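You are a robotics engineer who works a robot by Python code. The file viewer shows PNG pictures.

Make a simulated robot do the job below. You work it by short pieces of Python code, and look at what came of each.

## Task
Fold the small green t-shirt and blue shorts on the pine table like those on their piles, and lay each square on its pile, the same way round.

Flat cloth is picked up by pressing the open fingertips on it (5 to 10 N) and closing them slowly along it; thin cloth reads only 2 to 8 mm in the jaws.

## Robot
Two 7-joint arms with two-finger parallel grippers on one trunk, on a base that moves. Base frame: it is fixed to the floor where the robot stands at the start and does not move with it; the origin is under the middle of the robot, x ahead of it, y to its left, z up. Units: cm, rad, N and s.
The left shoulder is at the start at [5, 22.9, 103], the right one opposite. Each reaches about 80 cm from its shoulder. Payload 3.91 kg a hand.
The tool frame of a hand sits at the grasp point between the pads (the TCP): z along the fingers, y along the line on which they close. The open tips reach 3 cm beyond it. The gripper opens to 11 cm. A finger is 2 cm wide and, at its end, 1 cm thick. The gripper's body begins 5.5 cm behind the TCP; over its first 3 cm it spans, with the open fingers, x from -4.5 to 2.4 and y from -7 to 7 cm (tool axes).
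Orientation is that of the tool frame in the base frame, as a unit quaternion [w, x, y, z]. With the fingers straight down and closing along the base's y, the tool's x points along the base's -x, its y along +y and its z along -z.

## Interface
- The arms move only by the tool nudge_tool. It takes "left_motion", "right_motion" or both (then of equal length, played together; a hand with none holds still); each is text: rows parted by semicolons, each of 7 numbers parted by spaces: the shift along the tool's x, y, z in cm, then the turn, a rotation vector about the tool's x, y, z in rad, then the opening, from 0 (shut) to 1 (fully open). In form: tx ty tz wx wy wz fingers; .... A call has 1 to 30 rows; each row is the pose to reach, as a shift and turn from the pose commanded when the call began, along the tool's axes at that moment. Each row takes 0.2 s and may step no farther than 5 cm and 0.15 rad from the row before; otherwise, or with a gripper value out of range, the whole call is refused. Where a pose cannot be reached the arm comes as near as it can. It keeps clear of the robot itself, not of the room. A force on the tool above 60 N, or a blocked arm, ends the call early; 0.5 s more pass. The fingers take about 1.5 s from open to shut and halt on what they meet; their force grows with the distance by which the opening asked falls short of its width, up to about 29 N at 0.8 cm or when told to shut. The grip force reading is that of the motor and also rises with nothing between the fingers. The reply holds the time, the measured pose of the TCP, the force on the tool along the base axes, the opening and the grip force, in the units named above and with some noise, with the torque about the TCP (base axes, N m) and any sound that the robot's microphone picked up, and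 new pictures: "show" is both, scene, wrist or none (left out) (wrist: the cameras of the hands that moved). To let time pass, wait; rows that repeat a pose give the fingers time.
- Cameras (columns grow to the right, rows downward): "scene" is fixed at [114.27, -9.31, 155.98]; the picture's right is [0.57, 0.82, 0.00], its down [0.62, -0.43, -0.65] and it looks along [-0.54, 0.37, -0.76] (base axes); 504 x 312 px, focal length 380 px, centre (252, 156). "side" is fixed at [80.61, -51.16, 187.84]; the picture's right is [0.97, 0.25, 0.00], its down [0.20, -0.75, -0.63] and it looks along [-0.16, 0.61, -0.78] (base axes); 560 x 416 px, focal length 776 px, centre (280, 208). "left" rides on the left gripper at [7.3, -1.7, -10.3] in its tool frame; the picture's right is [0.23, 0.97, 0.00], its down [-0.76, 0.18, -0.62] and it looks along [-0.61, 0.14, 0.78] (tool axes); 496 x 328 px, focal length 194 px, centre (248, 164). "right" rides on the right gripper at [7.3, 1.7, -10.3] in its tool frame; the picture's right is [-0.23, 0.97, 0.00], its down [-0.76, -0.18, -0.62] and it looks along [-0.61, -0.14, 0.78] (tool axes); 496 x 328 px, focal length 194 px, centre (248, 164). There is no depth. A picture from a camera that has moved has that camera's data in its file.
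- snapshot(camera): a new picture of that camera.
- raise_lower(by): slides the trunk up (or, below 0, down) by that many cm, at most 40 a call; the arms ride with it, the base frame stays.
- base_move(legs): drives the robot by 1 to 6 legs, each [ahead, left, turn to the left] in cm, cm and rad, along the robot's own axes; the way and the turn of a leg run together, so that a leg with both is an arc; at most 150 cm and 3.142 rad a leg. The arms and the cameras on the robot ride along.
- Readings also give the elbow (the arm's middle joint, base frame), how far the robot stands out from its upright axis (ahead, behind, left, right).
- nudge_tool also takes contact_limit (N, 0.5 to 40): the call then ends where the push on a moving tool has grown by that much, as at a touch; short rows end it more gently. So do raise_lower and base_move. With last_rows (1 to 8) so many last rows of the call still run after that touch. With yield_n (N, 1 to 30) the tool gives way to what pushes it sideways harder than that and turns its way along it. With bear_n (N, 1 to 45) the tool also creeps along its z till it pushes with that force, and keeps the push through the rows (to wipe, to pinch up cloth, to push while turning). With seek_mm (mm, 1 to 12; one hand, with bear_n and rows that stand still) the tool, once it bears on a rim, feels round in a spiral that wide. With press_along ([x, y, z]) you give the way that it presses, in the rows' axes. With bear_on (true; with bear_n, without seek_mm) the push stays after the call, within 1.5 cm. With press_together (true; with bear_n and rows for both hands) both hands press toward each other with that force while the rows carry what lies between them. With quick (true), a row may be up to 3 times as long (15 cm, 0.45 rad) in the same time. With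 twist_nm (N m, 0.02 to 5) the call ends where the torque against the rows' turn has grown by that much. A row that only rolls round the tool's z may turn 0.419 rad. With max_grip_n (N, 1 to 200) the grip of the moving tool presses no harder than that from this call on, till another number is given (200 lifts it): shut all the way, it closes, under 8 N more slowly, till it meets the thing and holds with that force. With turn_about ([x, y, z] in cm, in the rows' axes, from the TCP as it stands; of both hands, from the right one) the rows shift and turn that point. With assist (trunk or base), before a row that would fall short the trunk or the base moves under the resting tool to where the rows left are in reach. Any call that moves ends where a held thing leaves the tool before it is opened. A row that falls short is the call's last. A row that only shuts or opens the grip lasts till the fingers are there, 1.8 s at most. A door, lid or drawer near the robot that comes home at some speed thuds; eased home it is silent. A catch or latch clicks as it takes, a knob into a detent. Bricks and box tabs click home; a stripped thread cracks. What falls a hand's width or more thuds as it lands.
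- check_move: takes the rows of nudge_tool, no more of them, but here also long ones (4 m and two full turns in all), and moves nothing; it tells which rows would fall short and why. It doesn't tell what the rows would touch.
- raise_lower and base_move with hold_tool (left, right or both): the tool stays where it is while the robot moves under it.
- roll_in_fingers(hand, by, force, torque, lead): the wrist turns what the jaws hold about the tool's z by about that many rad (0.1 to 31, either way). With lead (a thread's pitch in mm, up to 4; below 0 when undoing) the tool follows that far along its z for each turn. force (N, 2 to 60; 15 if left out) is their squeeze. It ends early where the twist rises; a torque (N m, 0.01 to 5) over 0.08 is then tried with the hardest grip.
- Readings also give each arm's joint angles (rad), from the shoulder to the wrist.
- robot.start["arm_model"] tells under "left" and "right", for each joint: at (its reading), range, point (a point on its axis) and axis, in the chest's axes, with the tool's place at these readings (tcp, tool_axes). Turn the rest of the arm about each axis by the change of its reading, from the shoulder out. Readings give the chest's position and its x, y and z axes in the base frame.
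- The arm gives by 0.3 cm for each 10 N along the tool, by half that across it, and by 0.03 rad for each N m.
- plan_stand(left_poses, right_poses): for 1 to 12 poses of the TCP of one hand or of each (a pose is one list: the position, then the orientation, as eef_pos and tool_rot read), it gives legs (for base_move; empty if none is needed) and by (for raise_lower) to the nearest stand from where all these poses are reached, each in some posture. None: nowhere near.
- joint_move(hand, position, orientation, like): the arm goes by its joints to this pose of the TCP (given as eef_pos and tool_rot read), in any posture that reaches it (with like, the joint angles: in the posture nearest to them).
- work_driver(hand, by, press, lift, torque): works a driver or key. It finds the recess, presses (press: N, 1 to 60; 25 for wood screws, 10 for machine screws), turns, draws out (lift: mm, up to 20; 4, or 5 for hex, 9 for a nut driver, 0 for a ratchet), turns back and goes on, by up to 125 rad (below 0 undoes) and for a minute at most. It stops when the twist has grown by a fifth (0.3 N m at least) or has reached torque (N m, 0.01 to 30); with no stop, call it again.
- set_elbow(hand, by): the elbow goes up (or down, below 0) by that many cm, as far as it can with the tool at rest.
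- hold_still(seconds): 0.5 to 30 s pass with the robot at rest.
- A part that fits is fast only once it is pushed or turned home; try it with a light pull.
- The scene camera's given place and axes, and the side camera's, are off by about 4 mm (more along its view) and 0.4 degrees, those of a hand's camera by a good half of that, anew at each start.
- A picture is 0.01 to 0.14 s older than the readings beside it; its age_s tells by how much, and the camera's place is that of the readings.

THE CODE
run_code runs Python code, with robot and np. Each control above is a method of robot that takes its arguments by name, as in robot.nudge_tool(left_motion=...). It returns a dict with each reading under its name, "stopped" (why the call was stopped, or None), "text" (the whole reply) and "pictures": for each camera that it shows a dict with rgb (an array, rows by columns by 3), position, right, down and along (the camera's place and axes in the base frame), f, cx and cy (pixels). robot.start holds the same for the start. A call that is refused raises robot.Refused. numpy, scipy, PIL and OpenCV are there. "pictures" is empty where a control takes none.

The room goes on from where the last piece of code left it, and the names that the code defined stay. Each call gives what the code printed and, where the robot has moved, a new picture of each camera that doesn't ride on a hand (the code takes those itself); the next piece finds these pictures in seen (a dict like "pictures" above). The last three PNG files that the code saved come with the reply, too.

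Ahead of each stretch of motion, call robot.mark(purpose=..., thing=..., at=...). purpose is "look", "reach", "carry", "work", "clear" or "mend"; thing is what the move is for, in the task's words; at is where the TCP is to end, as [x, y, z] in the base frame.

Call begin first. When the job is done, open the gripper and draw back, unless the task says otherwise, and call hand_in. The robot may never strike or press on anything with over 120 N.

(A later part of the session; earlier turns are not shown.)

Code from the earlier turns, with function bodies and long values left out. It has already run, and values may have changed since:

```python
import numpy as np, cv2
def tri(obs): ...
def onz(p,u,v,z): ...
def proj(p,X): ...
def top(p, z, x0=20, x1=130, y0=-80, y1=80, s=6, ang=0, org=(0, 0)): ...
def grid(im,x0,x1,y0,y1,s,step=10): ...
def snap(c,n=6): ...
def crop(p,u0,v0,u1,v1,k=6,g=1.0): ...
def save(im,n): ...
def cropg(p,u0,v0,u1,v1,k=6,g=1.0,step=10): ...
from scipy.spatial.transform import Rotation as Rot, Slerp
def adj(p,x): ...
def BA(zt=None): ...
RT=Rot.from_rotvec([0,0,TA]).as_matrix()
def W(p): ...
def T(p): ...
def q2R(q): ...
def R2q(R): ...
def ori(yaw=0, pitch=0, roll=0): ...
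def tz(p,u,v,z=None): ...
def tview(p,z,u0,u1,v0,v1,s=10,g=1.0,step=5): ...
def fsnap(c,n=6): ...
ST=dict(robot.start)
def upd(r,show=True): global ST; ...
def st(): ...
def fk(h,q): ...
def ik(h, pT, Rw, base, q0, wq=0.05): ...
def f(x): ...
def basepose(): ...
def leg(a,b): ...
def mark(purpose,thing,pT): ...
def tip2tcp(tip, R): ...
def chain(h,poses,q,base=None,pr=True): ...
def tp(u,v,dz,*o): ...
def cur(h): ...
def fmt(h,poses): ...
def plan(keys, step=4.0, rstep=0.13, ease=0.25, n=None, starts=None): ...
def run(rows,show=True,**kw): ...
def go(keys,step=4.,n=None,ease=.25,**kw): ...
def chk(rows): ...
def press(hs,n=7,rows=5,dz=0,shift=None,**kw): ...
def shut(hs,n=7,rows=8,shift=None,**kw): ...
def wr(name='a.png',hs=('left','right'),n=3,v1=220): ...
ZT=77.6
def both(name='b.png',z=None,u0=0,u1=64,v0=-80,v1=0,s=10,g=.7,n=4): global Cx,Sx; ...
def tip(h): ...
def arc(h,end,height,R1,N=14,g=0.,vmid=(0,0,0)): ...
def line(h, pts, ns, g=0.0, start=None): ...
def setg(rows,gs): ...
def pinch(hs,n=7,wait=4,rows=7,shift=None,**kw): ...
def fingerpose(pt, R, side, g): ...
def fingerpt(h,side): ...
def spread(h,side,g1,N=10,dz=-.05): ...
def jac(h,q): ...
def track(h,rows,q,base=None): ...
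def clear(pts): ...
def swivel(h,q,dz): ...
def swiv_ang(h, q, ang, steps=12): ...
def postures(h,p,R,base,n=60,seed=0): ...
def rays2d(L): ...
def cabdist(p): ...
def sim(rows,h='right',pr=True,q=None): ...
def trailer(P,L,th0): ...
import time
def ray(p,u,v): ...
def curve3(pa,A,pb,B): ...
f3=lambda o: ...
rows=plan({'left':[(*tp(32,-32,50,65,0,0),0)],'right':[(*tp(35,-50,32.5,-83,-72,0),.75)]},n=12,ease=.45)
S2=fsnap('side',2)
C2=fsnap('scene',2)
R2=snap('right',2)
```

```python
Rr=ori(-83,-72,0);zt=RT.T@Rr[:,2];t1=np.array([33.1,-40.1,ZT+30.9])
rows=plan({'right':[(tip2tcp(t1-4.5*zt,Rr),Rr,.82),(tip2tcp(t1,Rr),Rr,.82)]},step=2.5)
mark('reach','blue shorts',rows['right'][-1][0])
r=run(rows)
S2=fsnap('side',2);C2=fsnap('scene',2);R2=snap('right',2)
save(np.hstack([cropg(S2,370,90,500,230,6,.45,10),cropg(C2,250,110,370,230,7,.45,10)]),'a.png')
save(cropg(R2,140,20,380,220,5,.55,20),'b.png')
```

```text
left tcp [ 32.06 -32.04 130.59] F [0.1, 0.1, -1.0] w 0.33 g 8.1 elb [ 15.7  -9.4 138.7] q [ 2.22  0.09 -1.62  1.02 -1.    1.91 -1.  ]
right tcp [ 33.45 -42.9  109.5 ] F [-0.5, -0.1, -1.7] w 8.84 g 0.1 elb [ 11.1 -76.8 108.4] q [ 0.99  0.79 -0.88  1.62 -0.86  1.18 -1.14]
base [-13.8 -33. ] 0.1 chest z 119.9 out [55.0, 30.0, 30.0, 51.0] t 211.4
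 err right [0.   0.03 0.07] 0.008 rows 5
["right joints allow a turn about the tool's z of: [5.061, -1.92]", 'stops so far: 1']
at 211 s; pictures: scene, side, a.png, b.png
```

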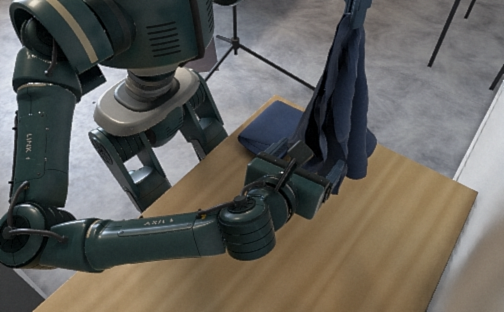

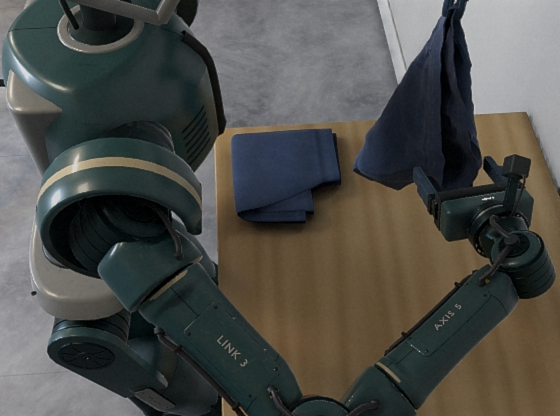

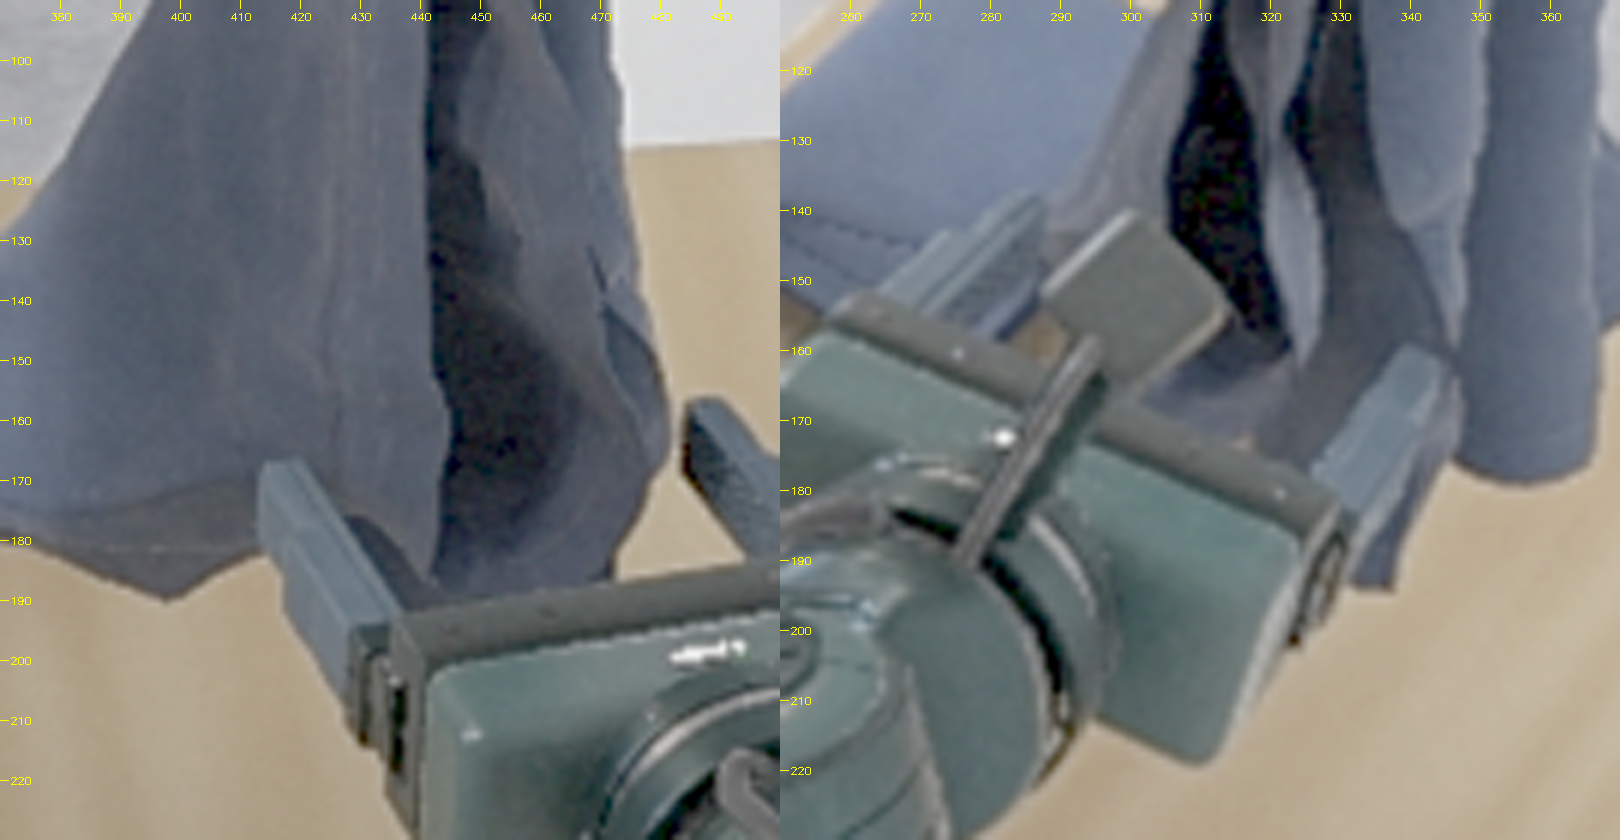

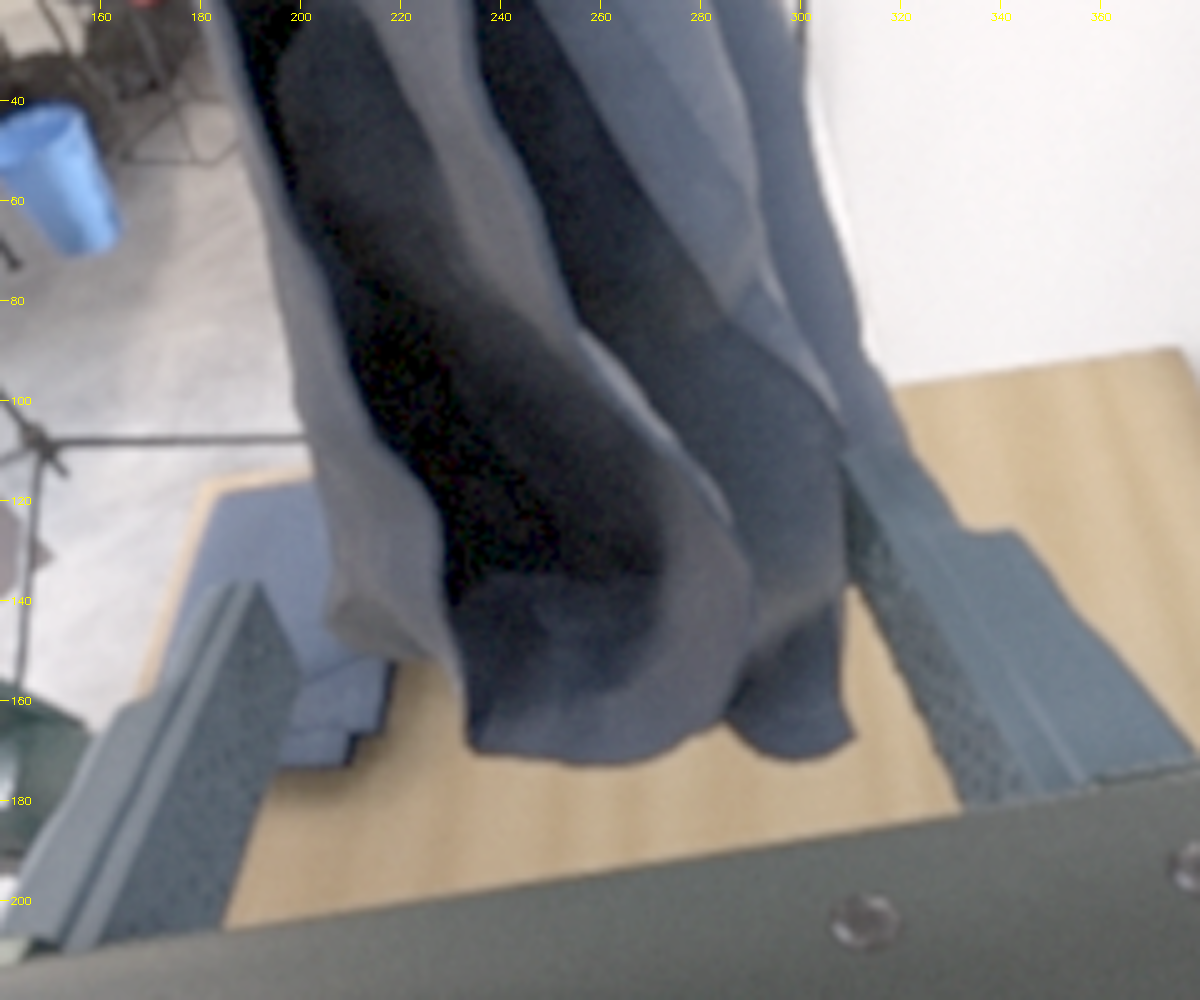

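```python
p,Rr=cur('right');zt=RT.T@Rr[:,2]
rows=[(p+zt*.5*min(1,(i+1)/4),Rr,.82*(1-(i+1)/9)) for i in range(9)];rows+=[rows[-1]]
mark('work','blue shorts',rows[-1][0])
r=run({'right':rows})
S2=fsnap('side',2);C2=fsnap('scene',2);R2=snap('right',2)
save(np.hstack([cropg(S2,370,90,500,230,6,.45,10),cropg(C2,250,110,370,230,7,.45,10)]),'a.png')
save(cropg(R2,140,20,380,220,5,.55,20),'b.png')
```

```text
left tcp [ 32.06 -32.04 130.59] F [0.1, -0.1, -0.8] w 0.33 g 7.4 elb [ 15.7  -9.4 138.7] q [ 2.22  0.09 -1.62  1.02 -1.    1.91 -1.  ]
right tcp [ 33.36 -42.42 109.3 ] F [-0.5, 0.0, -2.2] w 0.36 g 7.6 elb [ 11.2 -76.6 108.2] q [ 0.99  0.78 -0.88  1.62 -0.86  1.17 -1.14]
base [-13.8 -33. ] 0.1 chest z 119.9 out [55.0, 30.0, 30.0, 51.0] t 237.5
 err right [-0.03  0.01 -0.05] 0.003 rows 10
["right joints allow a turn about the tool's z of: [5.061, -2.094]", 'stops so far: 1']
at 238 s; pictures: scene, side, a.png, b.png
```

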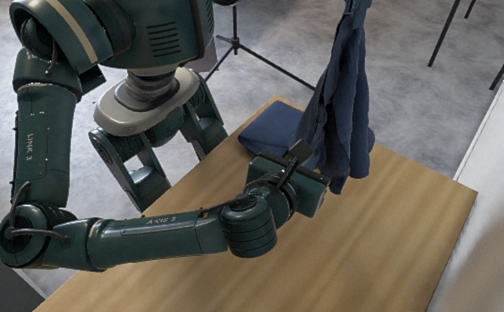

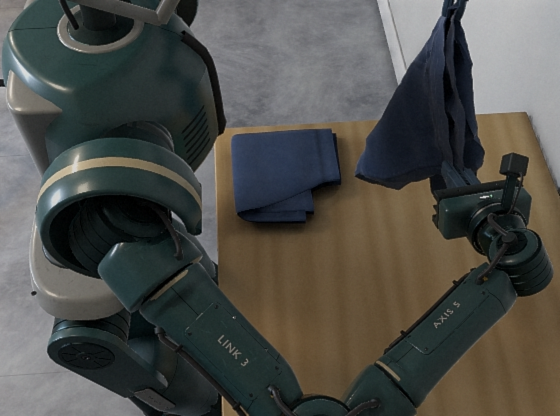

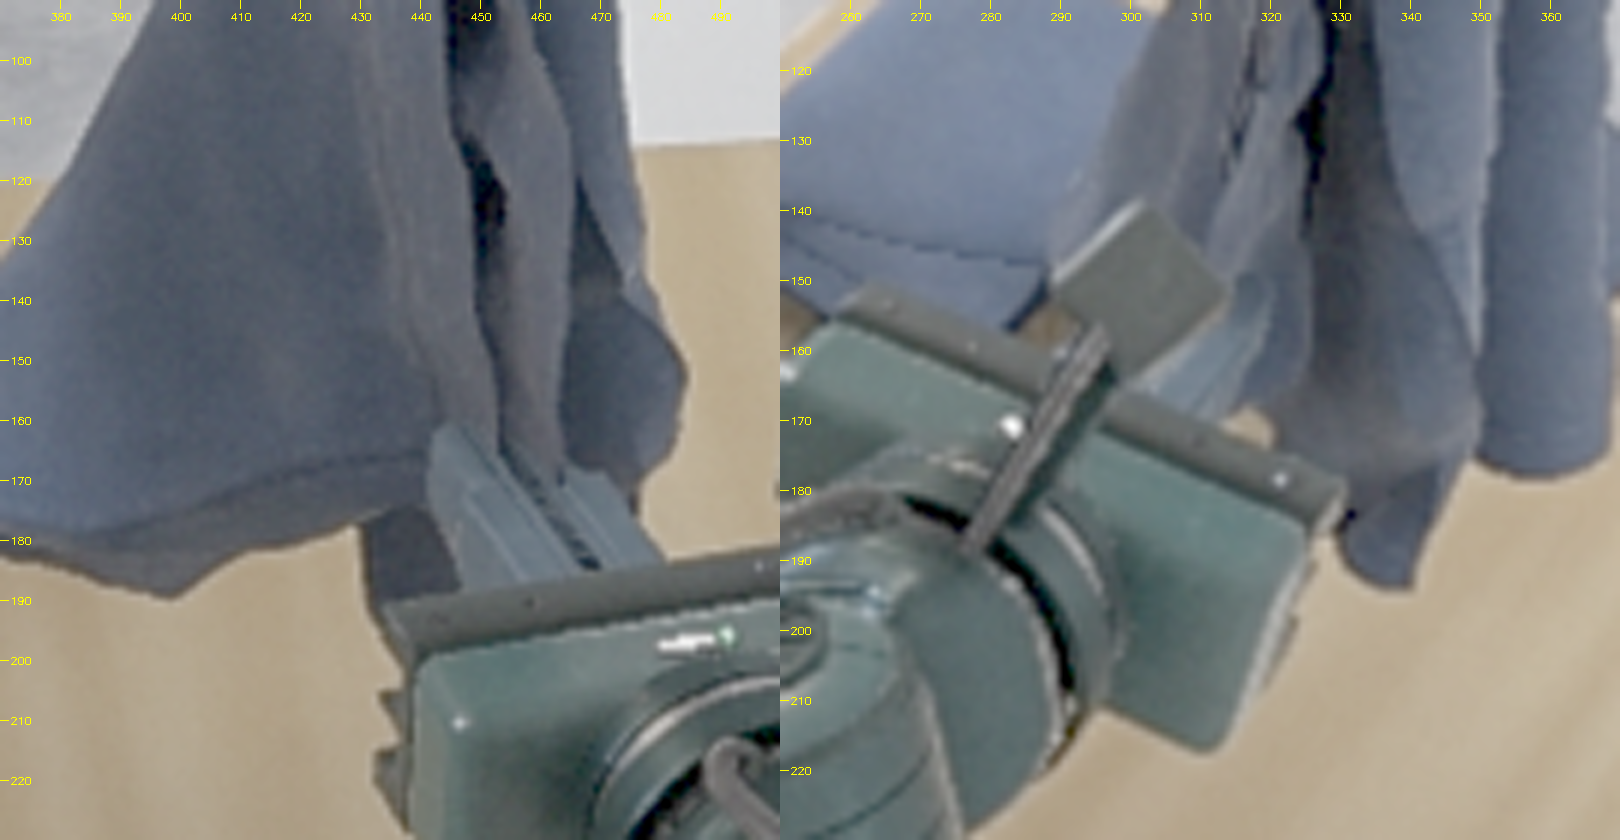

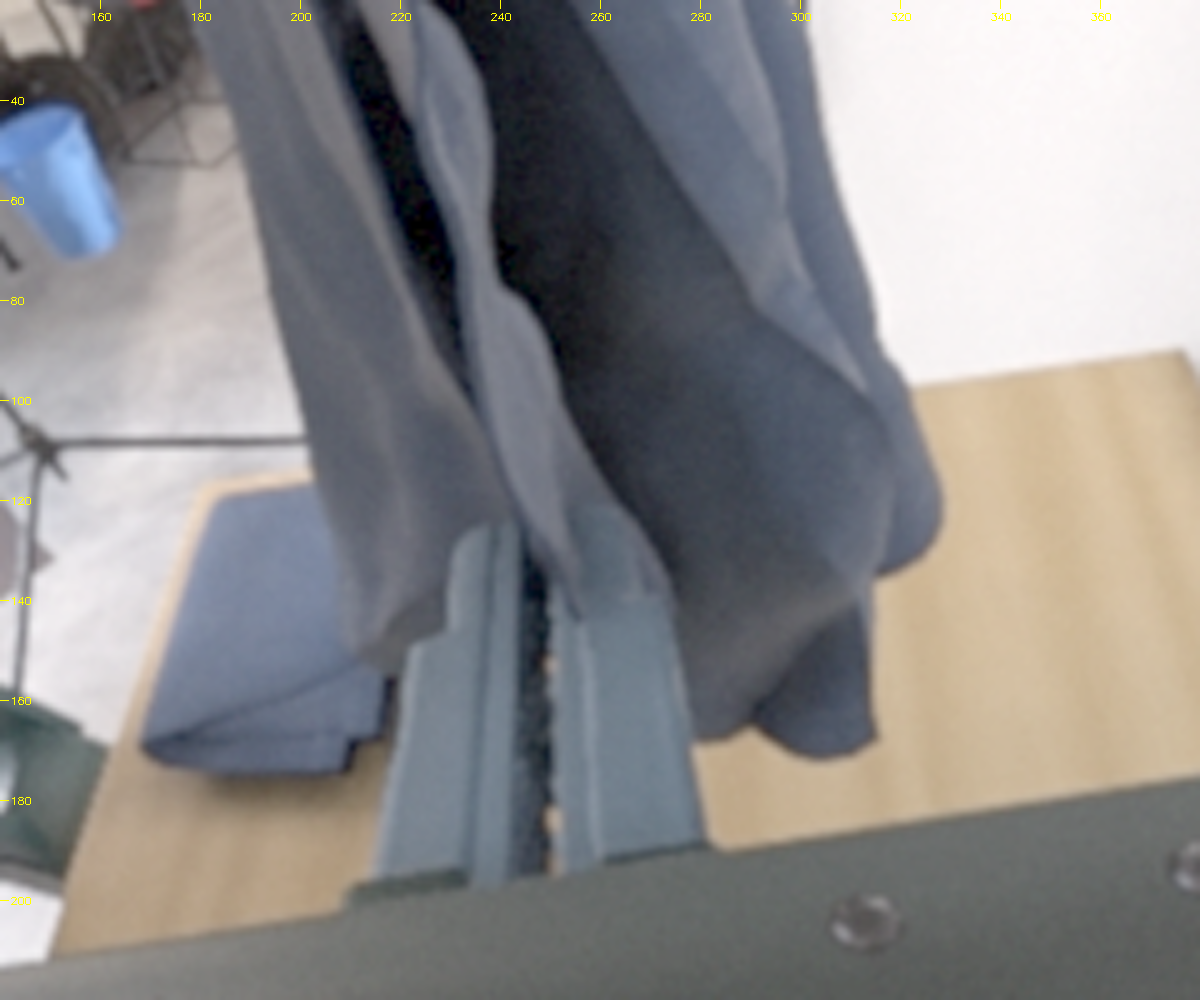

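```python
def segd(a,b,c,d):
    s=np.linspace(0,1,12)[:,None];P=a+(b-a)*s;Q=c+(d-c)*s
    return np.linalg.norm(P[:,None]-Q[None],axis=2).min()
def caps(pts,row):
    p,R,_=row;Rt=RT.T@R;f=lambda x,y,z:p+Rt@np.array([x,y,z],float)
    return [(pts[1],pts[3],6),(pts[3],pts[5],5),(pts[5],f(0,0,-10),4.5),(f(-1,-4,-8),f(-1,4,-8),3.8),(f(7.3,-2,-10.3),f(7.3,2,-10.3),2.3),(f(0,0,-5),f(0,0,2.5),1.5)]
def sim2(rows,base=None,q=None,pr=True):
    q=q or {h:np.array(ST[h+'_joint angles']) for h in rows};O={}
    for h in rows:
        o=track(h,rows[h],q[h],base);O[h]=o;Q=np.array([x[0] for x in o])
        if pr:print(h[0],'err',round(max(x[2] for x in o),1),'min',Q.min(0).round(2),'max',Q.max(0).round(2),'end',Q[-1].round(2),'elb',o[-1][1][3].round(0),('cab %.0f'%min(clear(x[1]) for x in o)) if h=='right' else '')
    if len(rows)==2 and pr:
        d=[min(segd(a,b,c,d_)-r-s for a,b,r in caps(O['left'][i][1],rows['left'][i]) for c,d_,s in caps(O['right'][i][1],rows['right'][i])) for i in range(len(rows['left']))]
        print('  arm gap',round(min(d),1),'row',int(np.argmin(d)),'/',len(d))
    return {h:O[h][-1][0] for h in O}
def pair(c,az,d,z,oL,oR,g=0):
    w=np.array([np.cos(np.radians(az)),np.sin(np.radians(az))])*d/2;c=np.array(c,float)
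    return (*tp(*(c-w),z,*oL),g),(*tp(*(c+w),z,*oR),g)
def K(*ps): return {'left':[p[0] for p in ps],'right':[p[1] for p in ps]}
def ends(rows): return {h:rows[h][-1] for h in rows}
lev1=((*tp(29,-33.5,46,110,0,0),0),(*tp(34,-49.5,34.5,-68,-42,0),0))
lev2=((*tp(24,-41,42,180,0,0),0),(*tp(38,-56,38.5,-45,-15,0),0))
for bv in(-33,-40):
  for bz in (120,):
    base=np.array([-13.8,bv,0,bz]);print('base',base)
    st_=pair((28,-61),-12,21.5,36,(245,25,0),(-12,5,0))
    A=plan(K(lev1,lev2,st_));q=sim2(A,base)
    B=plan(K(pair((29,-56),-10,21.5,31,(250,22,0),(-10,5,0)),pair((31,-30),-8,21.5,2,(255,0,0),(-8,20,0))),starts=ends(A));q=sim2(B,base,q)
```

```text
base [-13.8 -33.    0.  120. ]
l err 0.0 min [ 2.23 -0.36 -2.    1.04 -0.99  1.   -0.95] max [ 2.43  0.15 -1.63  1.38 -0.23  1.9   2.25] end [ 2.38 -0.36 -2.    1.23 -0.23  1.    2.25] elb [ 11. -23. 140.] 
r err 0.5 min [ 1.01  0.61 -1.36  1.12 -1.55  1.2  -2.33] max [ 1.79  0.84 -0.89  1.61 -0.87  2.01 -1.12] end [ 1.76  0.84 -1.36  1.44 -1.55  1.88 -2.33] elb [ 13. -78. 125.] cab 17
  arm gap 2.6 row 29 / 30
l err 11.9 min [ 2.09 -0.4  -2.57  1.28 -0.68  0.14  2.26] max [ 2.39 -0.25 -2.02  1.94 -0.23  0.96  2.49] end [ 2.09 -0.4  -2.57  1.94 -0.68  0.14  2.49] elb [ 16. -23. 133.] 
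r err 0.0 min [ 1.22  0.05 -1.71  1.13 -2.19  1.2  -2.31] max [ 1.75  0.83 -1.37  1.54 -1.56  1.85 -1.75] end [ 1.22  0.05 -1.71  1.13 -2.19  1.2  -1.75] elb [ 20. -56. 109.] cab 18
  arm gap 0.2 row 13 / 14
base [-13.8 -40.    0.  120. ]
l err 0.0 min [ 2.23 -0.14 -2.02  1.21 -1.01  0.92 -0.98] max [ 2.46  0.35 -1.63  1.57 -0.25  1.91  2.22] end [ 2.43 -0.14 -2.02  1.52 -0.25  0.92  2.22] elb [ 12. -23. 142.] 
r err 0.2 min [ 1.06  0.47 -1.29  1.12 -1.57  1.08 -2.16] max [ 1.74  0.7  -0.96  1.62 -0.97  2.01 -1.03] end [ 1.71  0.7  -1.29  1.47 -1.57  1.91 -2.16] elb [ 16. -81. 124.] cab 14
  arm gap 2.6 row 29 / 30
l err 17.5 min [ 2.14 -0.29 -2.57  1.57 -0.76  0.    2.23] max [ 2.44 -0.06 -2.05  2.12 -0.26  0.89  2.41] end [ 2.14 -0.29 -2.57  2.12 -0.76  0.    2.41] elb [ 17. -27. 135.] 
r err 0.0 min [ 1.19 -0.19 -1.68  0.84 -2.18  1.2  -2.15] max [ 1.7   0.68 -1.3   1.48 -1.58  1.89 -1.79] end [ 1.19 -0.19 -1.68  0.84 -2.18  1.2  -1.81] elb [ 19. -55. 109.] cab 14
  arm gap 0.2 row 13 / 14
at 238 s; pictures: none, as the robot has not moved
```

```python
def swivel(h,q,row,dz,base=None):
    o=track(h,[row],q,base)[0];q=o[0];z0=o[1][3][2]
    for i in range(200):
        J=jac(h,q)[3];n=np.linalg.svd(J)[2][-1]
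        s=np.sign(fk(h,q+1e-3*n)[2][3][2]-fk(h,q)[2][3][2])*np.sign(dz)
        o=track(h,[row],q+.02*s*n,base)[0]
        if o[2]>.05:break
        q=o[0]
        if abs(o[1][3][2]-z0)>=abs(dz):break
    return q
b0=basepose()
lev1=((*tp(29,-32,46,115,0,5),0),(*tp(35,-48,34,-62,-42,0),0))
lev2=((*tp(24,-36,41,185,0,12),0),(*tp(39.5,-49.5,36.5,-35,-15,0),0))
lev3=pair((30,-45),-5,21.5,36,(250,0,18),(-5,0,0))
A=plan(K(lev1,lev2,lev3));q=sim2(A,b0)
for dz in(-8,-14):
  q2=dict(q);q2['left']=swivel('left',q['left'],A['left'][-1],dz,b0);print('swiv',dz,q2['left'].round(2))
  for sh in (-14,):
    b1=b0+[0,sh,0,0];e={h:(A[h][-1][0]+[0,sh,0],*A[h][-1][1:]) for h in A}
    B=plan(K(pair((30,-55),-5,21.5,30,(255,0,18),(-5,0,0)),pair((30,-43),-5,21.5,17,(255,0,18),(-5,0,0))),starts=e);q3=sim2(B,b1,q2)
    for s in np.linspace(0,1,6)[1:]:
        q3={h:track(h,[B[h][-1]],q3[h],b1+(b0-b1)*s)[0][0] for h in B}
    C=plan(K(pair((30,-29),-5,21.5,2,(255,0,10),(-5,5,0))),starts=ends(B));q4=sim2(C,b0,q3)
  print(' one stroke')
  b1=b0+[0,-8,0,0];e={h:(A[h][-1][0]+[0,-8,0],*A[h][-1][1:]) for h in A}
  B=plan(K(pair((29,-61),-10,21.5,35,(250,15,18),(-10,0,0))),starts=e);q3=sim2(B,b1,q2)
  C=plan(K(pair((29,-57),-10,21.5,30,(250,15,18),(-10,0,0)),pair((30,-30),-10,21.5,2,(255,0,20),(-10,12,0))),starts=ends(B));q4=sim2(C,b1,q3)
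```

```text
l err 0.0 min [ 2.23 -0.2  -2.11  1.03 -0.99  0.82 -0.95] max [ 2.84  0.27 -1.63  1.82 -0.48  1.91  2.53] end [ 2.84 -0.2  -2.11  1.8  -0.48  0.82  2.53] elb [  1. -18. 148.] 
r err 0.3 min [ 1.01  0.38 -1.33  1.02 -1.53  1.21 -2.22] max [ 1.75  0.78 -0.89  1.61 -0.87  2.01 -1.14] end [ 1.75  0.38 -1.33  1.19 -1.53  1.91 -2.22] elb [ 20. -66. 125.] cab 17
  arm gap 7.3 row 29 / 30
swiv -8 [ 2.29 -0.01 -1.68  1.8  -1.19  1.28  2.98]
l err 3.9 min [ 2.29 -0.4  -2.57  1.85 -1.25 -0.13  2.94] max [ 2.79  0.02 -1.71  2.35 -0.9   1.24  3.  ] end [ 2.78 -0.4  -2.57  2.35 -0.9  -0.13  2.94] elb [  3. -37. 146.] 
r err 0.0 min [ 1.46 -0.01 -1.49  0.96 -1.71  1.58 -2.2 ] max [ 1.72  0.37 -1.34  1.22 -1.54  1.89 -2.08] end [ 1.46 -0.01 -1.49  0.96 -1.71  1.58 -2.09] elb [ 22. -68. 117.] cab 8
  arm gap 7.7 row 0 / 8
l err 13.4 min [ 2.25 -0.4  -2.57  2.   -0.85 -0.19  2.31] max [ 2.64 -0.4  -2.37  2.11 -0.34  0.23  3.  ] end [ 2.25 -0.4  -2.57  2.1  -0.34 -0.19  2.31] elb [ 14. -23. 136.] 
r err 0.0 min [ 1.22 -0.06 -1.61  0.85 -1.9   1.28 -2.14] max [ 1.43  0.37 -1.49  1.29 -1.71  1.56 -2.07] end [ 1.22 -0.06 -1.61  0.85 -1.9   1.28 -2.09] elb [ 20. -52. 109.] cab 21
  arm gap 5.2 row 6 / 7
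 one stroke
l err 0.0 min [ 2.24 -0.07 -1.7   1.73 -1.21  1.02  3.  ] max [ 2.27 -0.03 -1.67  1.78 -1.2   1.21  3.  ] end [ 2.24 -0.07 -1.7   1.73 -1.21  1.02  3.  ] elb [ 15. -22. 139.] 
r err 0.0 min [ 1.72  0.46 -1.33  1.24 -1.53  1.91 -2.24] max [ 1.74  0.62 -1.32  1.33 -1.53  1.92 -2.22] end [ 1.72  0.62 -1.32  1.33 -1.53  1.92 -2.24] elb [ 17. -80. 124.] cab 13
  arm gap 7.5 row 2 / 3
l err 16.7 min [ 2.03 -0.4  -2.57  1.78 -1.19 -0.68  1.41] max [ 2.73 -0.03 -1.75  2.38  0.15  0.96  3.  ] end [ 2.03 -0.18 -2.57  2.36  0.15 -0.68  1.41] elb [ 19. -25. 132.] 
r err 0.0 min [ 1.21 -0.25 -1.65  0.71 -2.02  1.24 -2.21] max [ 1.7   0.61 -1.33  1.42 -1.54  1.9  -1.86] end [ 1.21 -0.25 -1.65  0.71 -2.02  1.24 -1.91] elb [ 19. -54. 109.] cab 13
  arm gap 5.6 row 13 / 14
swiv -14 [ 2.16 -0.   -1.57  1.8  -1.31  1.41  3.  ]
l err 0.0 min [ 1.8   0.02 -2.13  1.85 -1.94  0.9   3.  ] max [ 2.29  0.43 -1.61  2.34 -1.31  1.36  3.  ] end [ 1.8   0.43 -1.95  2.34 -1.94  1.26  3.  ] elb [ 20. -13. 126.] 
r err 0.0 min [ 1.46 -0.01 -1.49  0.96 -1.71  1.58 -2.2 ] max [ 1.72  0.37 -1.34  1.22 -1.54  1.89 -2.08] end [ 1.46 -0.01 -1.49  0.96 -1.71  1.58 -2.09] elb [ 22. -68. 117.] cab 8
  arm gap 7.7 row 0 / 8
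l err 0.0 min [ 0.83  0.02 -1.48  1.98 -2.43  1.57  2.81] max [ 1.04  0.49 -1.36  2.07 -2.33  1.91  3.  ] end [ 0.83  0.49 -1.48  2.05 -2.43  1.57  2.81] elb [ 12.   3. 101.] 
r err 0.0 min [ 1.22 -0.06 -1.61  0.85 -1.9   1.28 -2.14] max [ 1.43  0.37 -1.49  1.29 -1.71  1.56 -2.07] end [ 1.22 -0.06 -1.61  0.85 -1.9   1.28 -2.09] elb [ 20. -52. 109.] cab 21
  arm gap 5.2 row 6 / 7
 one stroke
l err 0.0 min [ 2.13 -0.07 -1.61  1.73 -1.32  1.12  3.  ] max [ 2.15 -0.02 -1.57  1.78 -1.31  1.33  3.  ] end [ 2.13 -0.07 -1.61  1.73 -1.31  1.12  3.  ] elb [ 17. -22. 136.] 
r err 0.0 min [ 1.72  0.46 -1.33  1.24 -1.53  1.91 -2.24] max [ 1.74  0.62 -1.32  1.33 -1.53  1.92 -2.22] end [ 1.72  0.62 -1.32  1.33 -1.53  1.92 -2.24] elb [ 17. -80. 124.] cab 13
  arm gap 7.5 row 2 / 3
l err 16.7 min [ 2.03 -0.4  -2.57  1.78 -1.32 -0.68  1.41] max [ 2.73  0.01 -1.66  2.38  0.15  1.06  3.  ] end [ 2.03 -0.18 -2.57  2.36  0.15 -0.68  1.41] elb [ 19. -25. 132.] 
r err 0.0 min [ 1.21 -0.25 -1.65  0.71 -2.02  1.24 -2.21] max [ 1.7   0.61 -1.33  1.42 -1.54  1.9  -1.86] end [ 1.21 -0.25 -1.65  0.71 -2.02  1.24 -1.91] elb [ 19. -54. 109.] cab 13
  arm gap 5.6 row 13 / 14
at 238 s; pictures: none, as the robot has not moved
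```

```python
def orl(yaw,du=0,dv=0):
    # upright hand at this yaw, its tips then leaned by du deg toward +u and dv deg toward +v
    return RT@Rot.from_rotvec(np.radians([dv,-du,0])).as_matrix()@RT.T@ori(yaw)
def tl(u,v,dz,*o): R=orl(*o);return tip2tcp((u,v,ZT+dz),R),R
def pair(c,az,d,z,oL,oR,g=0):
    w=np.array([np.cos(np.radians(az)),np.sin(np.radians(az))])*d/2;c=np.array(c,float)
    return (*tl(*(c-w),z,*oL),g),(*tl(*(c+w),z,*oR),g)
lev1=((*tl(29,-32,46,105,0,-5),0),(*tp(35,-48,34,-62,-42,0),0))
lev2=((*tl(25,-37,41,155,5,-15),0),(*tp(40,-51,36,-35,-12,0),0))
for bv in (-33,-40,-45):
  for dz in (0,-8):
    print('--- base v',bv,'swiv',dz)
    lev3=pair((31,-60-(bv+33)),-10,21.5,35,(195,8,-25),(-10,3,0))
    A=plan(K(lev1,lev2,lev3));q=sim2(A,b0)
    if dz:q['left']=swivel('left',q['left'],A['left'][-1],dz,b0)
    b1=b0+[0,bv+33,0,0];e={h:(A[h][-1][0]+[0,bv+33,0],*A[h][-1][1:]) for h in A}
    C=plan(K(pair((31,-56,),-10,21.5,30,(197,8,-22),(-10,3,0)),pair((31,-30),-7,21.5,2,(215,8,0),(-7,10,5))),starts=e);q4=sim2(C,b1,q)
```

```text
--- base v -33 swiv 0
l err 0.0 min [ 2.22 -0.29 -1.92  1.04 -0.99  0.78 -0.94] max [ 2.39  0.35 -1.63  1.71 -0.75  1.9   1.72] end [ 2.39 -0.29 -1.92  1.44 -0.75  0.78  1.72] elb [ 12. -21. 141.] 
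r err 0.2 min [ 1.01  0.46 -1.29  1.05 -1.62  1.22 -2.43] max [ 1.71  0.78 -0.89  1.61 -0.87  2.01 -1.14] end [ 1.7   0.72 -1.29  1.26 -1.62  1.9  -2.43] elb [ 16. -75. 124.] cab 17
  arm gap 5.5 row 20 / 21
l err 13.4 min [ 2.26 -0.4  -2.57  1.48 -1.01 -0.08  1.74] max [ 2.41 -0.25 -1.94  2.03 -0.75  0.76  2.26] end [ 2.26 -0.4  -2.57  2.03 -0.8  -0.08  2.07] elb [ 14. -23. 136.] 
r err 0.0 min [ 1.17  0.08 -1.53  1.03 -2.02  1.2  -2.4 ] max [ 1.68  0.71 -1.29  1.43 -1.62  1.88 -2.01] end [ 1.17  0.08 -1.53  1.03 -2.02  1.2  -2.02] elb [ 20. -56. 108.] cab 19
  arm gap 3.4 row 13 / 14
--- base v -33 swiv -8
l err 0.0 min [ 2.22 -0.29 -1.92  1.04 -0.99  0.78 -0.94] max [ 2.39  0.35 -1.63  1.71 -0.75  1.9   1.72] end [ 2.39 -0.29 -1.92  1.44 -0.75  0.78  1.72] elb [ 12. -21. 141.] 
r err 0.2 min [ 1.01  0.46 -1.29  1.05 -1.62  1.22 -2.43] max [ 1.71  0.78 -0.89  1.61 -0.87  2.01 -1.14] end [ 1.7   0.72 -1.29  1.26 -1.62  1.9  -2.43] elb [ 16. -75. 124.] cab 17
  arm gap 5.5 row 20 / 21
l err 0.0 min [ 1.68 -0.2  -2.35  1.48 -1.97  0.88  1.99] max [ 2.    0.13 -1.59  1.99 -1.33  1.1   2.6 ] end [ 1.68  0.13 -2.35  1.97 -1.97  0.88  2.6 ] elb [ 22.  -7. 122.] 
r err 0.0 min [ 1.17  0.08 -1.53  1.03 -2.02  1.2  -2.4 ] max [ 1.68  0.71 -1.29  1.43 -1.62  1.88 -2.01] end [ 1.17  0.08 -1.53  1.03 -2.02  1.2  -2.02] elb [ 20. -56. 108.] cab 19
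  arm gap 3.4 row 13 / 14
--- base v -40 swiv 0
l err 0.0 min [ 2.22 -0.08 -1.95  1.04 -0.99  0.71 -0.94] max [ 2.44  0.33 -1.63  1.74 -0.78  1.9   1.73] end [ 2.44 -0.08 -1.95  1.71 -0.78  0.71  1.73] elb [ 12. -14. 143.] 
r err 0.2 min [ 1.01  0.46 -1.29  1.05 -1.6   1.22 -2.27] max [ 1.71  0.78 -0.89  1.61 -0.87  2.01 -1.14] end [ 1.7   0.59 -1.29  1.28 -1.6   1.9  -2.27] elb [ 18. -71. 124.] cab 17
  arm gap 5.5 row 20 / 21
l err 18.5 min [ 2.23 -0.4  -2.57  1.74 -1.03 -0.22  1.5 ] max [ 2.46 -0.06 -1.98  2.21 -0.42  0.69  2.13] end [ 2.23 -0.4  -2.57  2.21 -0.42 -0.22  1.5 ] elb [ 15. -30. 136.] 
r err 0.0 min [ 1.18 -0.17 -1.55  0.74 -1.99  1.18 -2.25] max [ 1.68  0.58 -1.3   1.37 -1.61  1.88 -1.98] end [ 1.18 -0.17 -1.55  0.74 -1.99  1.18 -2.05] elb [ 19. -56. 108.] cab 14
  arm gap 3.4 row 13 / 14
--- base v -40 swiv -8
l err 0.0 min [ 2.22 -0.08 -1.95  1.04 -0.99  0.71 -0.94] max [ 2.44  0.33 -1.63  1.74 -0.78  1.9   1.73] end [ 2.44 -0.08 -1.95  1.71 -0.78  0.71  1.73] elb [ 12. -14. 143.] 
r err 0.2 min [ 1.01  0.46 -1.29  1.05 -1.6   1.22 -2.27] max [ 1.71  0.78 -0.89  1.61 -0.87  2.01 -1.14] end [ 1.7   0.59 -1.29  1.28 -1.6   1.9  -2.27] elb [ 18. -71. 124.] cab 17
  arm gap 5.5 row 20 / 21
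l err 0.0 min [ 1.71  0.02 -2.43  1.74 -2.09  0.85  2.01] max [ 2.07  0.35 -1.65  2.14 -1.29  1.03  2.55] end [ 1.71  0.35 -2.43  2.09 -2.09  0.85  2.55] elb [ 21.  -8. 123.] 
r err 0.0 min [ 1.18 -0.17 -1.55  0.74 -1.99  1.18 -2.25] max [ 1.68  0.58 -1.3   1.37 -1.61  1.88 -1.98] end [ 1.18 -0.17 -1.55  0.74 -1.99  1.18 -2.05] elb [ 19. -56. 108.] cab 14
  arm gap 3.4 row 13 / 14
--- base v -45 swiv 0
l err 0.0 min [ 2.22  0.07 -1.98  1.04 -0.99  0.69 -0.94] max [ 2.46  0.31 -1.63  1.87 -0.82  1.9   1.72] end [ 2.46  0.07 -1.98  1.87 -0.82  0.69  1.72] elb [ 11. -10. 144.] 
r err 0.2 min [ 1.01  0.45 -1.3   1.05 -1.6   1.22 -2.19] max [ 1.71  0.78 -0.89  1.61 -0.87  2.01 -1.14] end [ 1.7   0.49 -1.3   1.26 -1.6   1.89 -2.19] elb [ 19. -69. 124.] cab 17
  arm gap 5.5 row 20 / 21
l err 23.0 min [ 2.21 -0.4  -2.57  1.9  -1.15 -0.32  1.3 ] max [ 2.5   0.09 -2.01  2.36 -0.42  0.66  2.1 ] end [ 2.21 -0.32 -2.57  2.35 -0.42 -0.32  1.3 ] elb [ 16. -33. 136.] 
r err 3.6 min [ 1.18 -0.4  -1.55  0.3  -1.95  1.12 -2.2 ] max [ 1.69  0.47 -1.31  1.3  -1.6   1.87 -1.97] end [ 1.18 -0.4  -1.54  0.3  -1.94  1.12 -2.2 ] elb [ 17. -54. 109.] cab 10
  arm gap 3.4 row 13 / 14
--- base v -45 swiv -8
l err 0.0 min [ 2.22  0.07 -1.98  1.04 -0.99  0.69 -0.94] max [ 2.46  0.31 -1.63  1.87 -0.82  1.9   1.72] end [ 2.46  0.07 -1.98  1.87 -0.82  0.69  1.72] elb [ 11. -10. 144.] 
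r err 0.2 min [ 1.01  0.45 -1.3   1.05 -1.6   1.22 -2.19] max [ 1.71  0.78 -0.89  1.61 -0.87  2.01 -1.14] end [ 1.7   0.49 -1.3   1.26 -1.6   1.89 -2.19] elb [ 19. -69. 124.] cab 17
  arm gap 5.5 row 20 / 21
l err 0.0 min [ 1.71  0.18 -2.46  1.9  -2.16  0.86  1.99] max [ 2.09  0.55 -1.67  2.24 -1.28  1.01  2.43] end [ 1.71  0.55 -2.46  2.15 -2.16  0.86  2.43] elb [ 18.  -7. 122.] 
r err 3.6 min [ 1.18 -0.4  -1.55  0.3  -1.95  1.12 -2.2 ] max [ 1.69  0.47 -1.31  1.3  -1.6   1.87 -1.97] end [ 1.18 -0.4  -1.54  0.3  -1.94  1.12 -2.2 ] elb [ 17. -54. 109.] cab 10
  arm gap 3.4 row 13 / 14
at 238 s; pictures: none, as the robot has not moved
```

```python
lev2=((*tl(25,-37,41,155,5,-15),0),(*tp(40,-51,36,-35,-8,0),0))
lev3=pair((31,-59),-10,21.7,36.5,(195,8,-25),(-10,5,0))
A=plan(K(lev1,lev2,lev3),step=3,rstep=.11);q=sim2(A,b0);chk(A)
print([round(np.linalg.norm((a[0]+3*(RT.T@a[1][:,2]))-(b[0]+1.7*(RT.T@b[1][:,2]))),1) for a,b in zip(A['left'],A['right'])])
mark('work','blue shorts',A['right'][-1][0])
r=run(A)
time.sleep(2)
```

```text
l err 0.0 min [ 2.22 -0.25 -1.9   1.04 -0.99  0.8  -0.95] max [ 2.42  0.34 -1.62  1.7  -0.73  1.9   1.71] end [ 2.42 -0.25 -1.9   1.46 -0.73  0.8   1.71] elb [ 11. -19. 142.] 
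r err 0.0 min [ 1.01  0.47 -1.25  1.11 -1.64  1.21 -2.4 ] max [ 1.7   0.78 -0.89  1.61 -0.87  2.01 -1.14] end [ 1.7   0.7  -1.25  1.28 -1.64  1.92 -2.4 ] elb [ 16. -74. 124.] cab 17
  arm gap 5.3 row 23 / 26
every row is in reach
[np.float64(20.6), np.float64(20.5), np.float64(20.3), np.float64(20.3), np.float64(20.2), np.float64(20.4), np.float64(20.6), np.float64(20.9), np.float64(21.1), np.float64(21.3), np.float64(21.4), np.float64(21.4), np.float64(21.4), np.float64(21.4), np.float64(21.2), np.float64(21.1), np.float64(21.0), np.float64(20.8), np.float64(20.7), np.float64(20.7), np.float64(20.7), np.float64(20.9), np.float64(21.1), np.float64(21.3), np.float64(21.5), np.float64(21.6)]
left tcp [ 20.04 -55.9  116.78] F [1.9, 0.3, -0.1] w 0.33 g 8.1 elb [ 10.7 -19.7 142. ] q [ 2.44 -0.25 -1.92  1.47 -0.7   0.78  1.69]
right tcp [ 41.43 -60.78 117.2 ] F [-1.9, 0.5, -1.6] w 0.36 g 8.0 elb [ 14.7 -74.8 127.5] q [ 1.88  0.72 -1.56  1.27 -1.46  1.78 -2.4 ]
base [-13.8 -33. ] 0.1 chest z 119.87 out [59.0, 30.0, 30.0, 48.0] t 243.2
 err left [ 0.13 -0.05 -0.01] 0.01 rows 26
 err right [0.   0.11 0.11] 0.006 rows 26
["left joints allow a turn about the tool's z of: [4.887, -1.396]", "right joints allow a turn about the tool's z of: [5.411, -0.524]", 'stops so far: 1']
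at 243 s; pictures: scene, side
```

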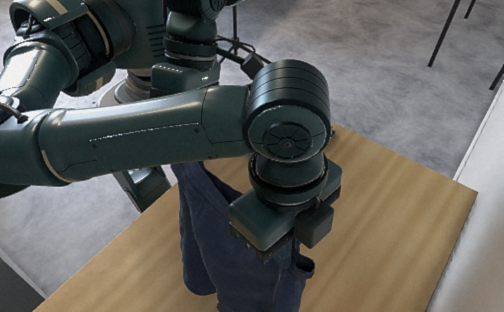

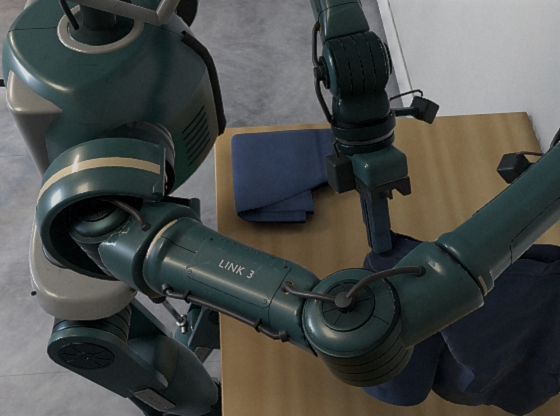

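```python
S2=fsnap('side',3);C2=fsnap('scene',3);R2=snap('right',3);L4=snap('left',3)
save(np.hstack([crop(S2,300,100,560,416,3,.5),np.pad(crop(C2,100,0,400,312,3,.5),((0,12),(0,0),(0,0)))]),'a.png')
save(np.vstack([crop(R2,0,0,496,220,2.4,.6),crop(L4,0,0,496,220,2.4,.6)]),'b.png')
```

```text
at 247 s; pictures: a.png, b.png
```

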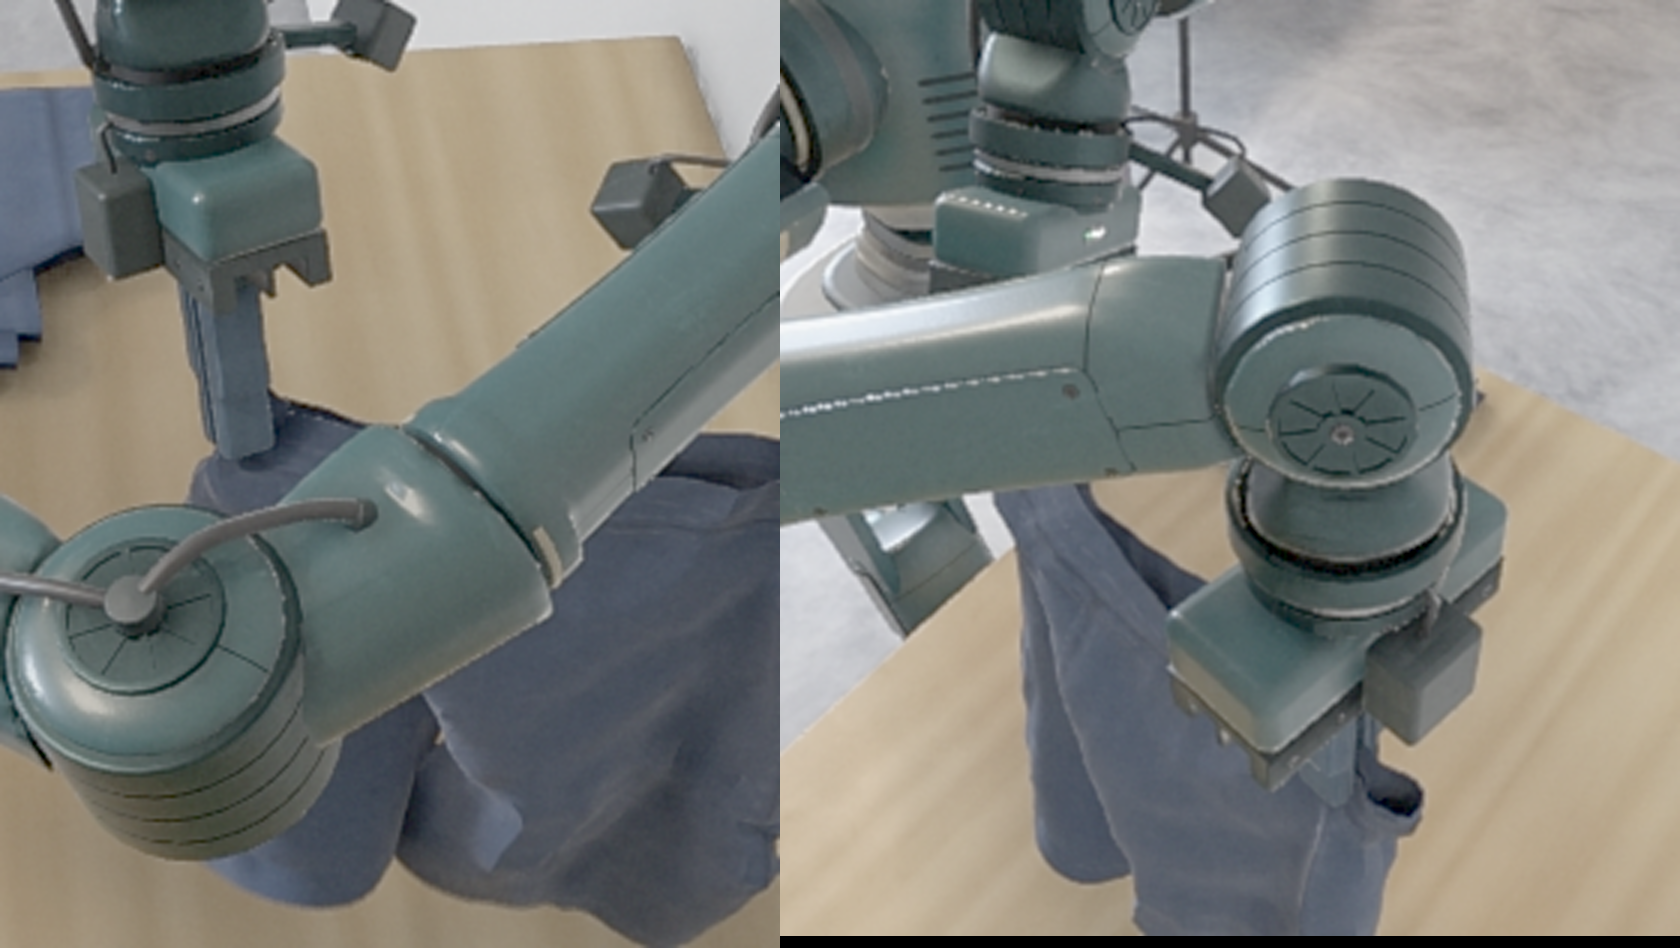

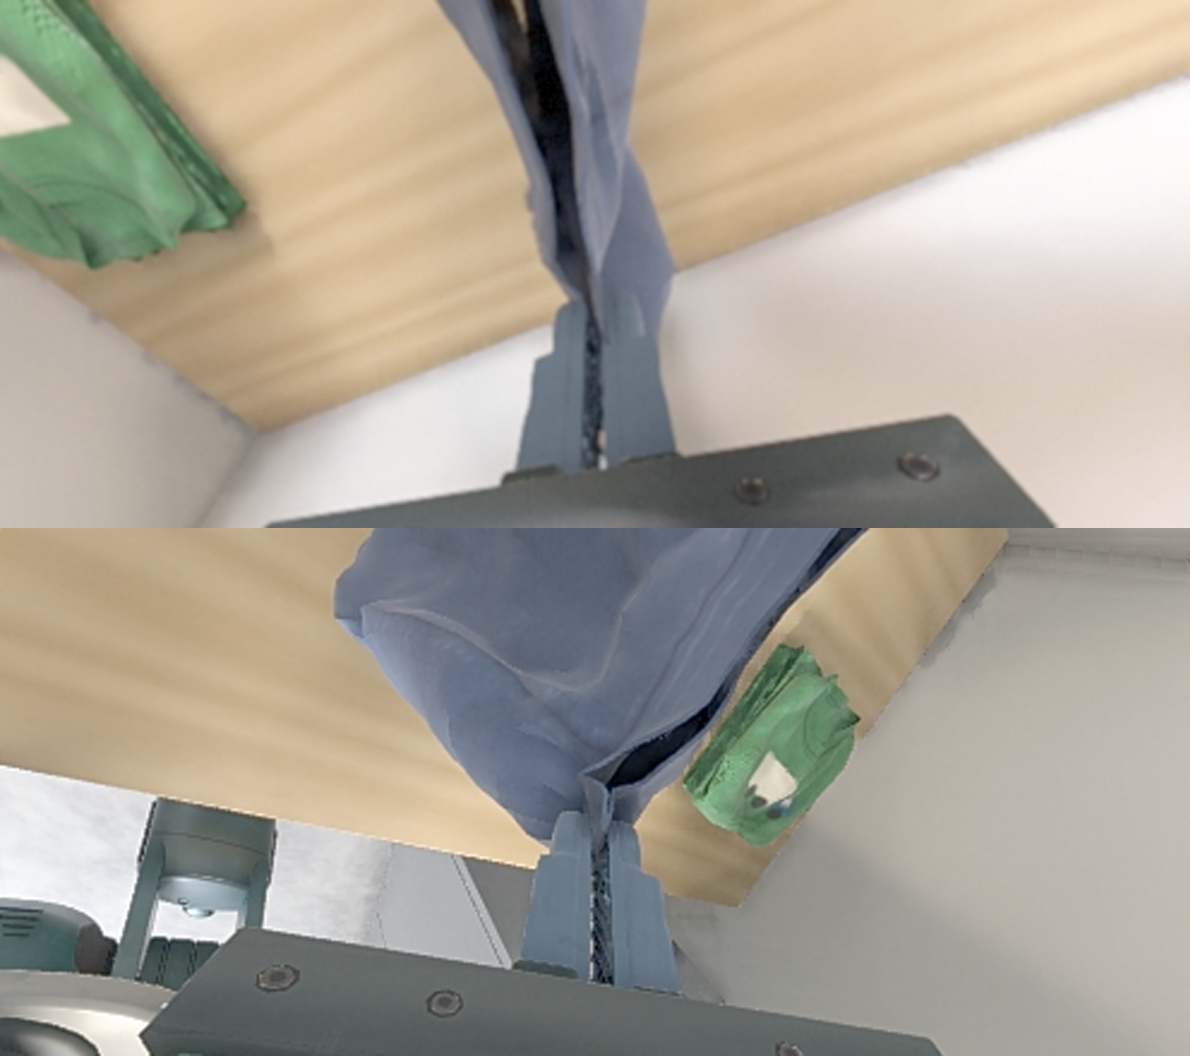

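```python
S2=fsnap('side',10);C2=fsnap('scene',10);L4=snap('left',8)
def enh(im,lo=2,hi=98):
    g=im.astype(float);m=(g[...,2]>g[...,0]+6)&(g[...,2]>g[...,1]+3)
    a,b=np.percentile(g[m].mean(1),[lo,hi]);return np.clip((g-a*.8)/(b*1.15-a*.8)*255,0,255).astype(np.uint8)
save(enh(crop(S2,360,220,560,416,5,.8)),'a.png')
save(enh(crop(C2,170,150,330,312,6,.8)),'b.png')
save(enh(crop(L4,130,0,370,140,5,.8)),'c.png')
```

```text
at 247 s; pictures: a.png, b.png, c.png
```

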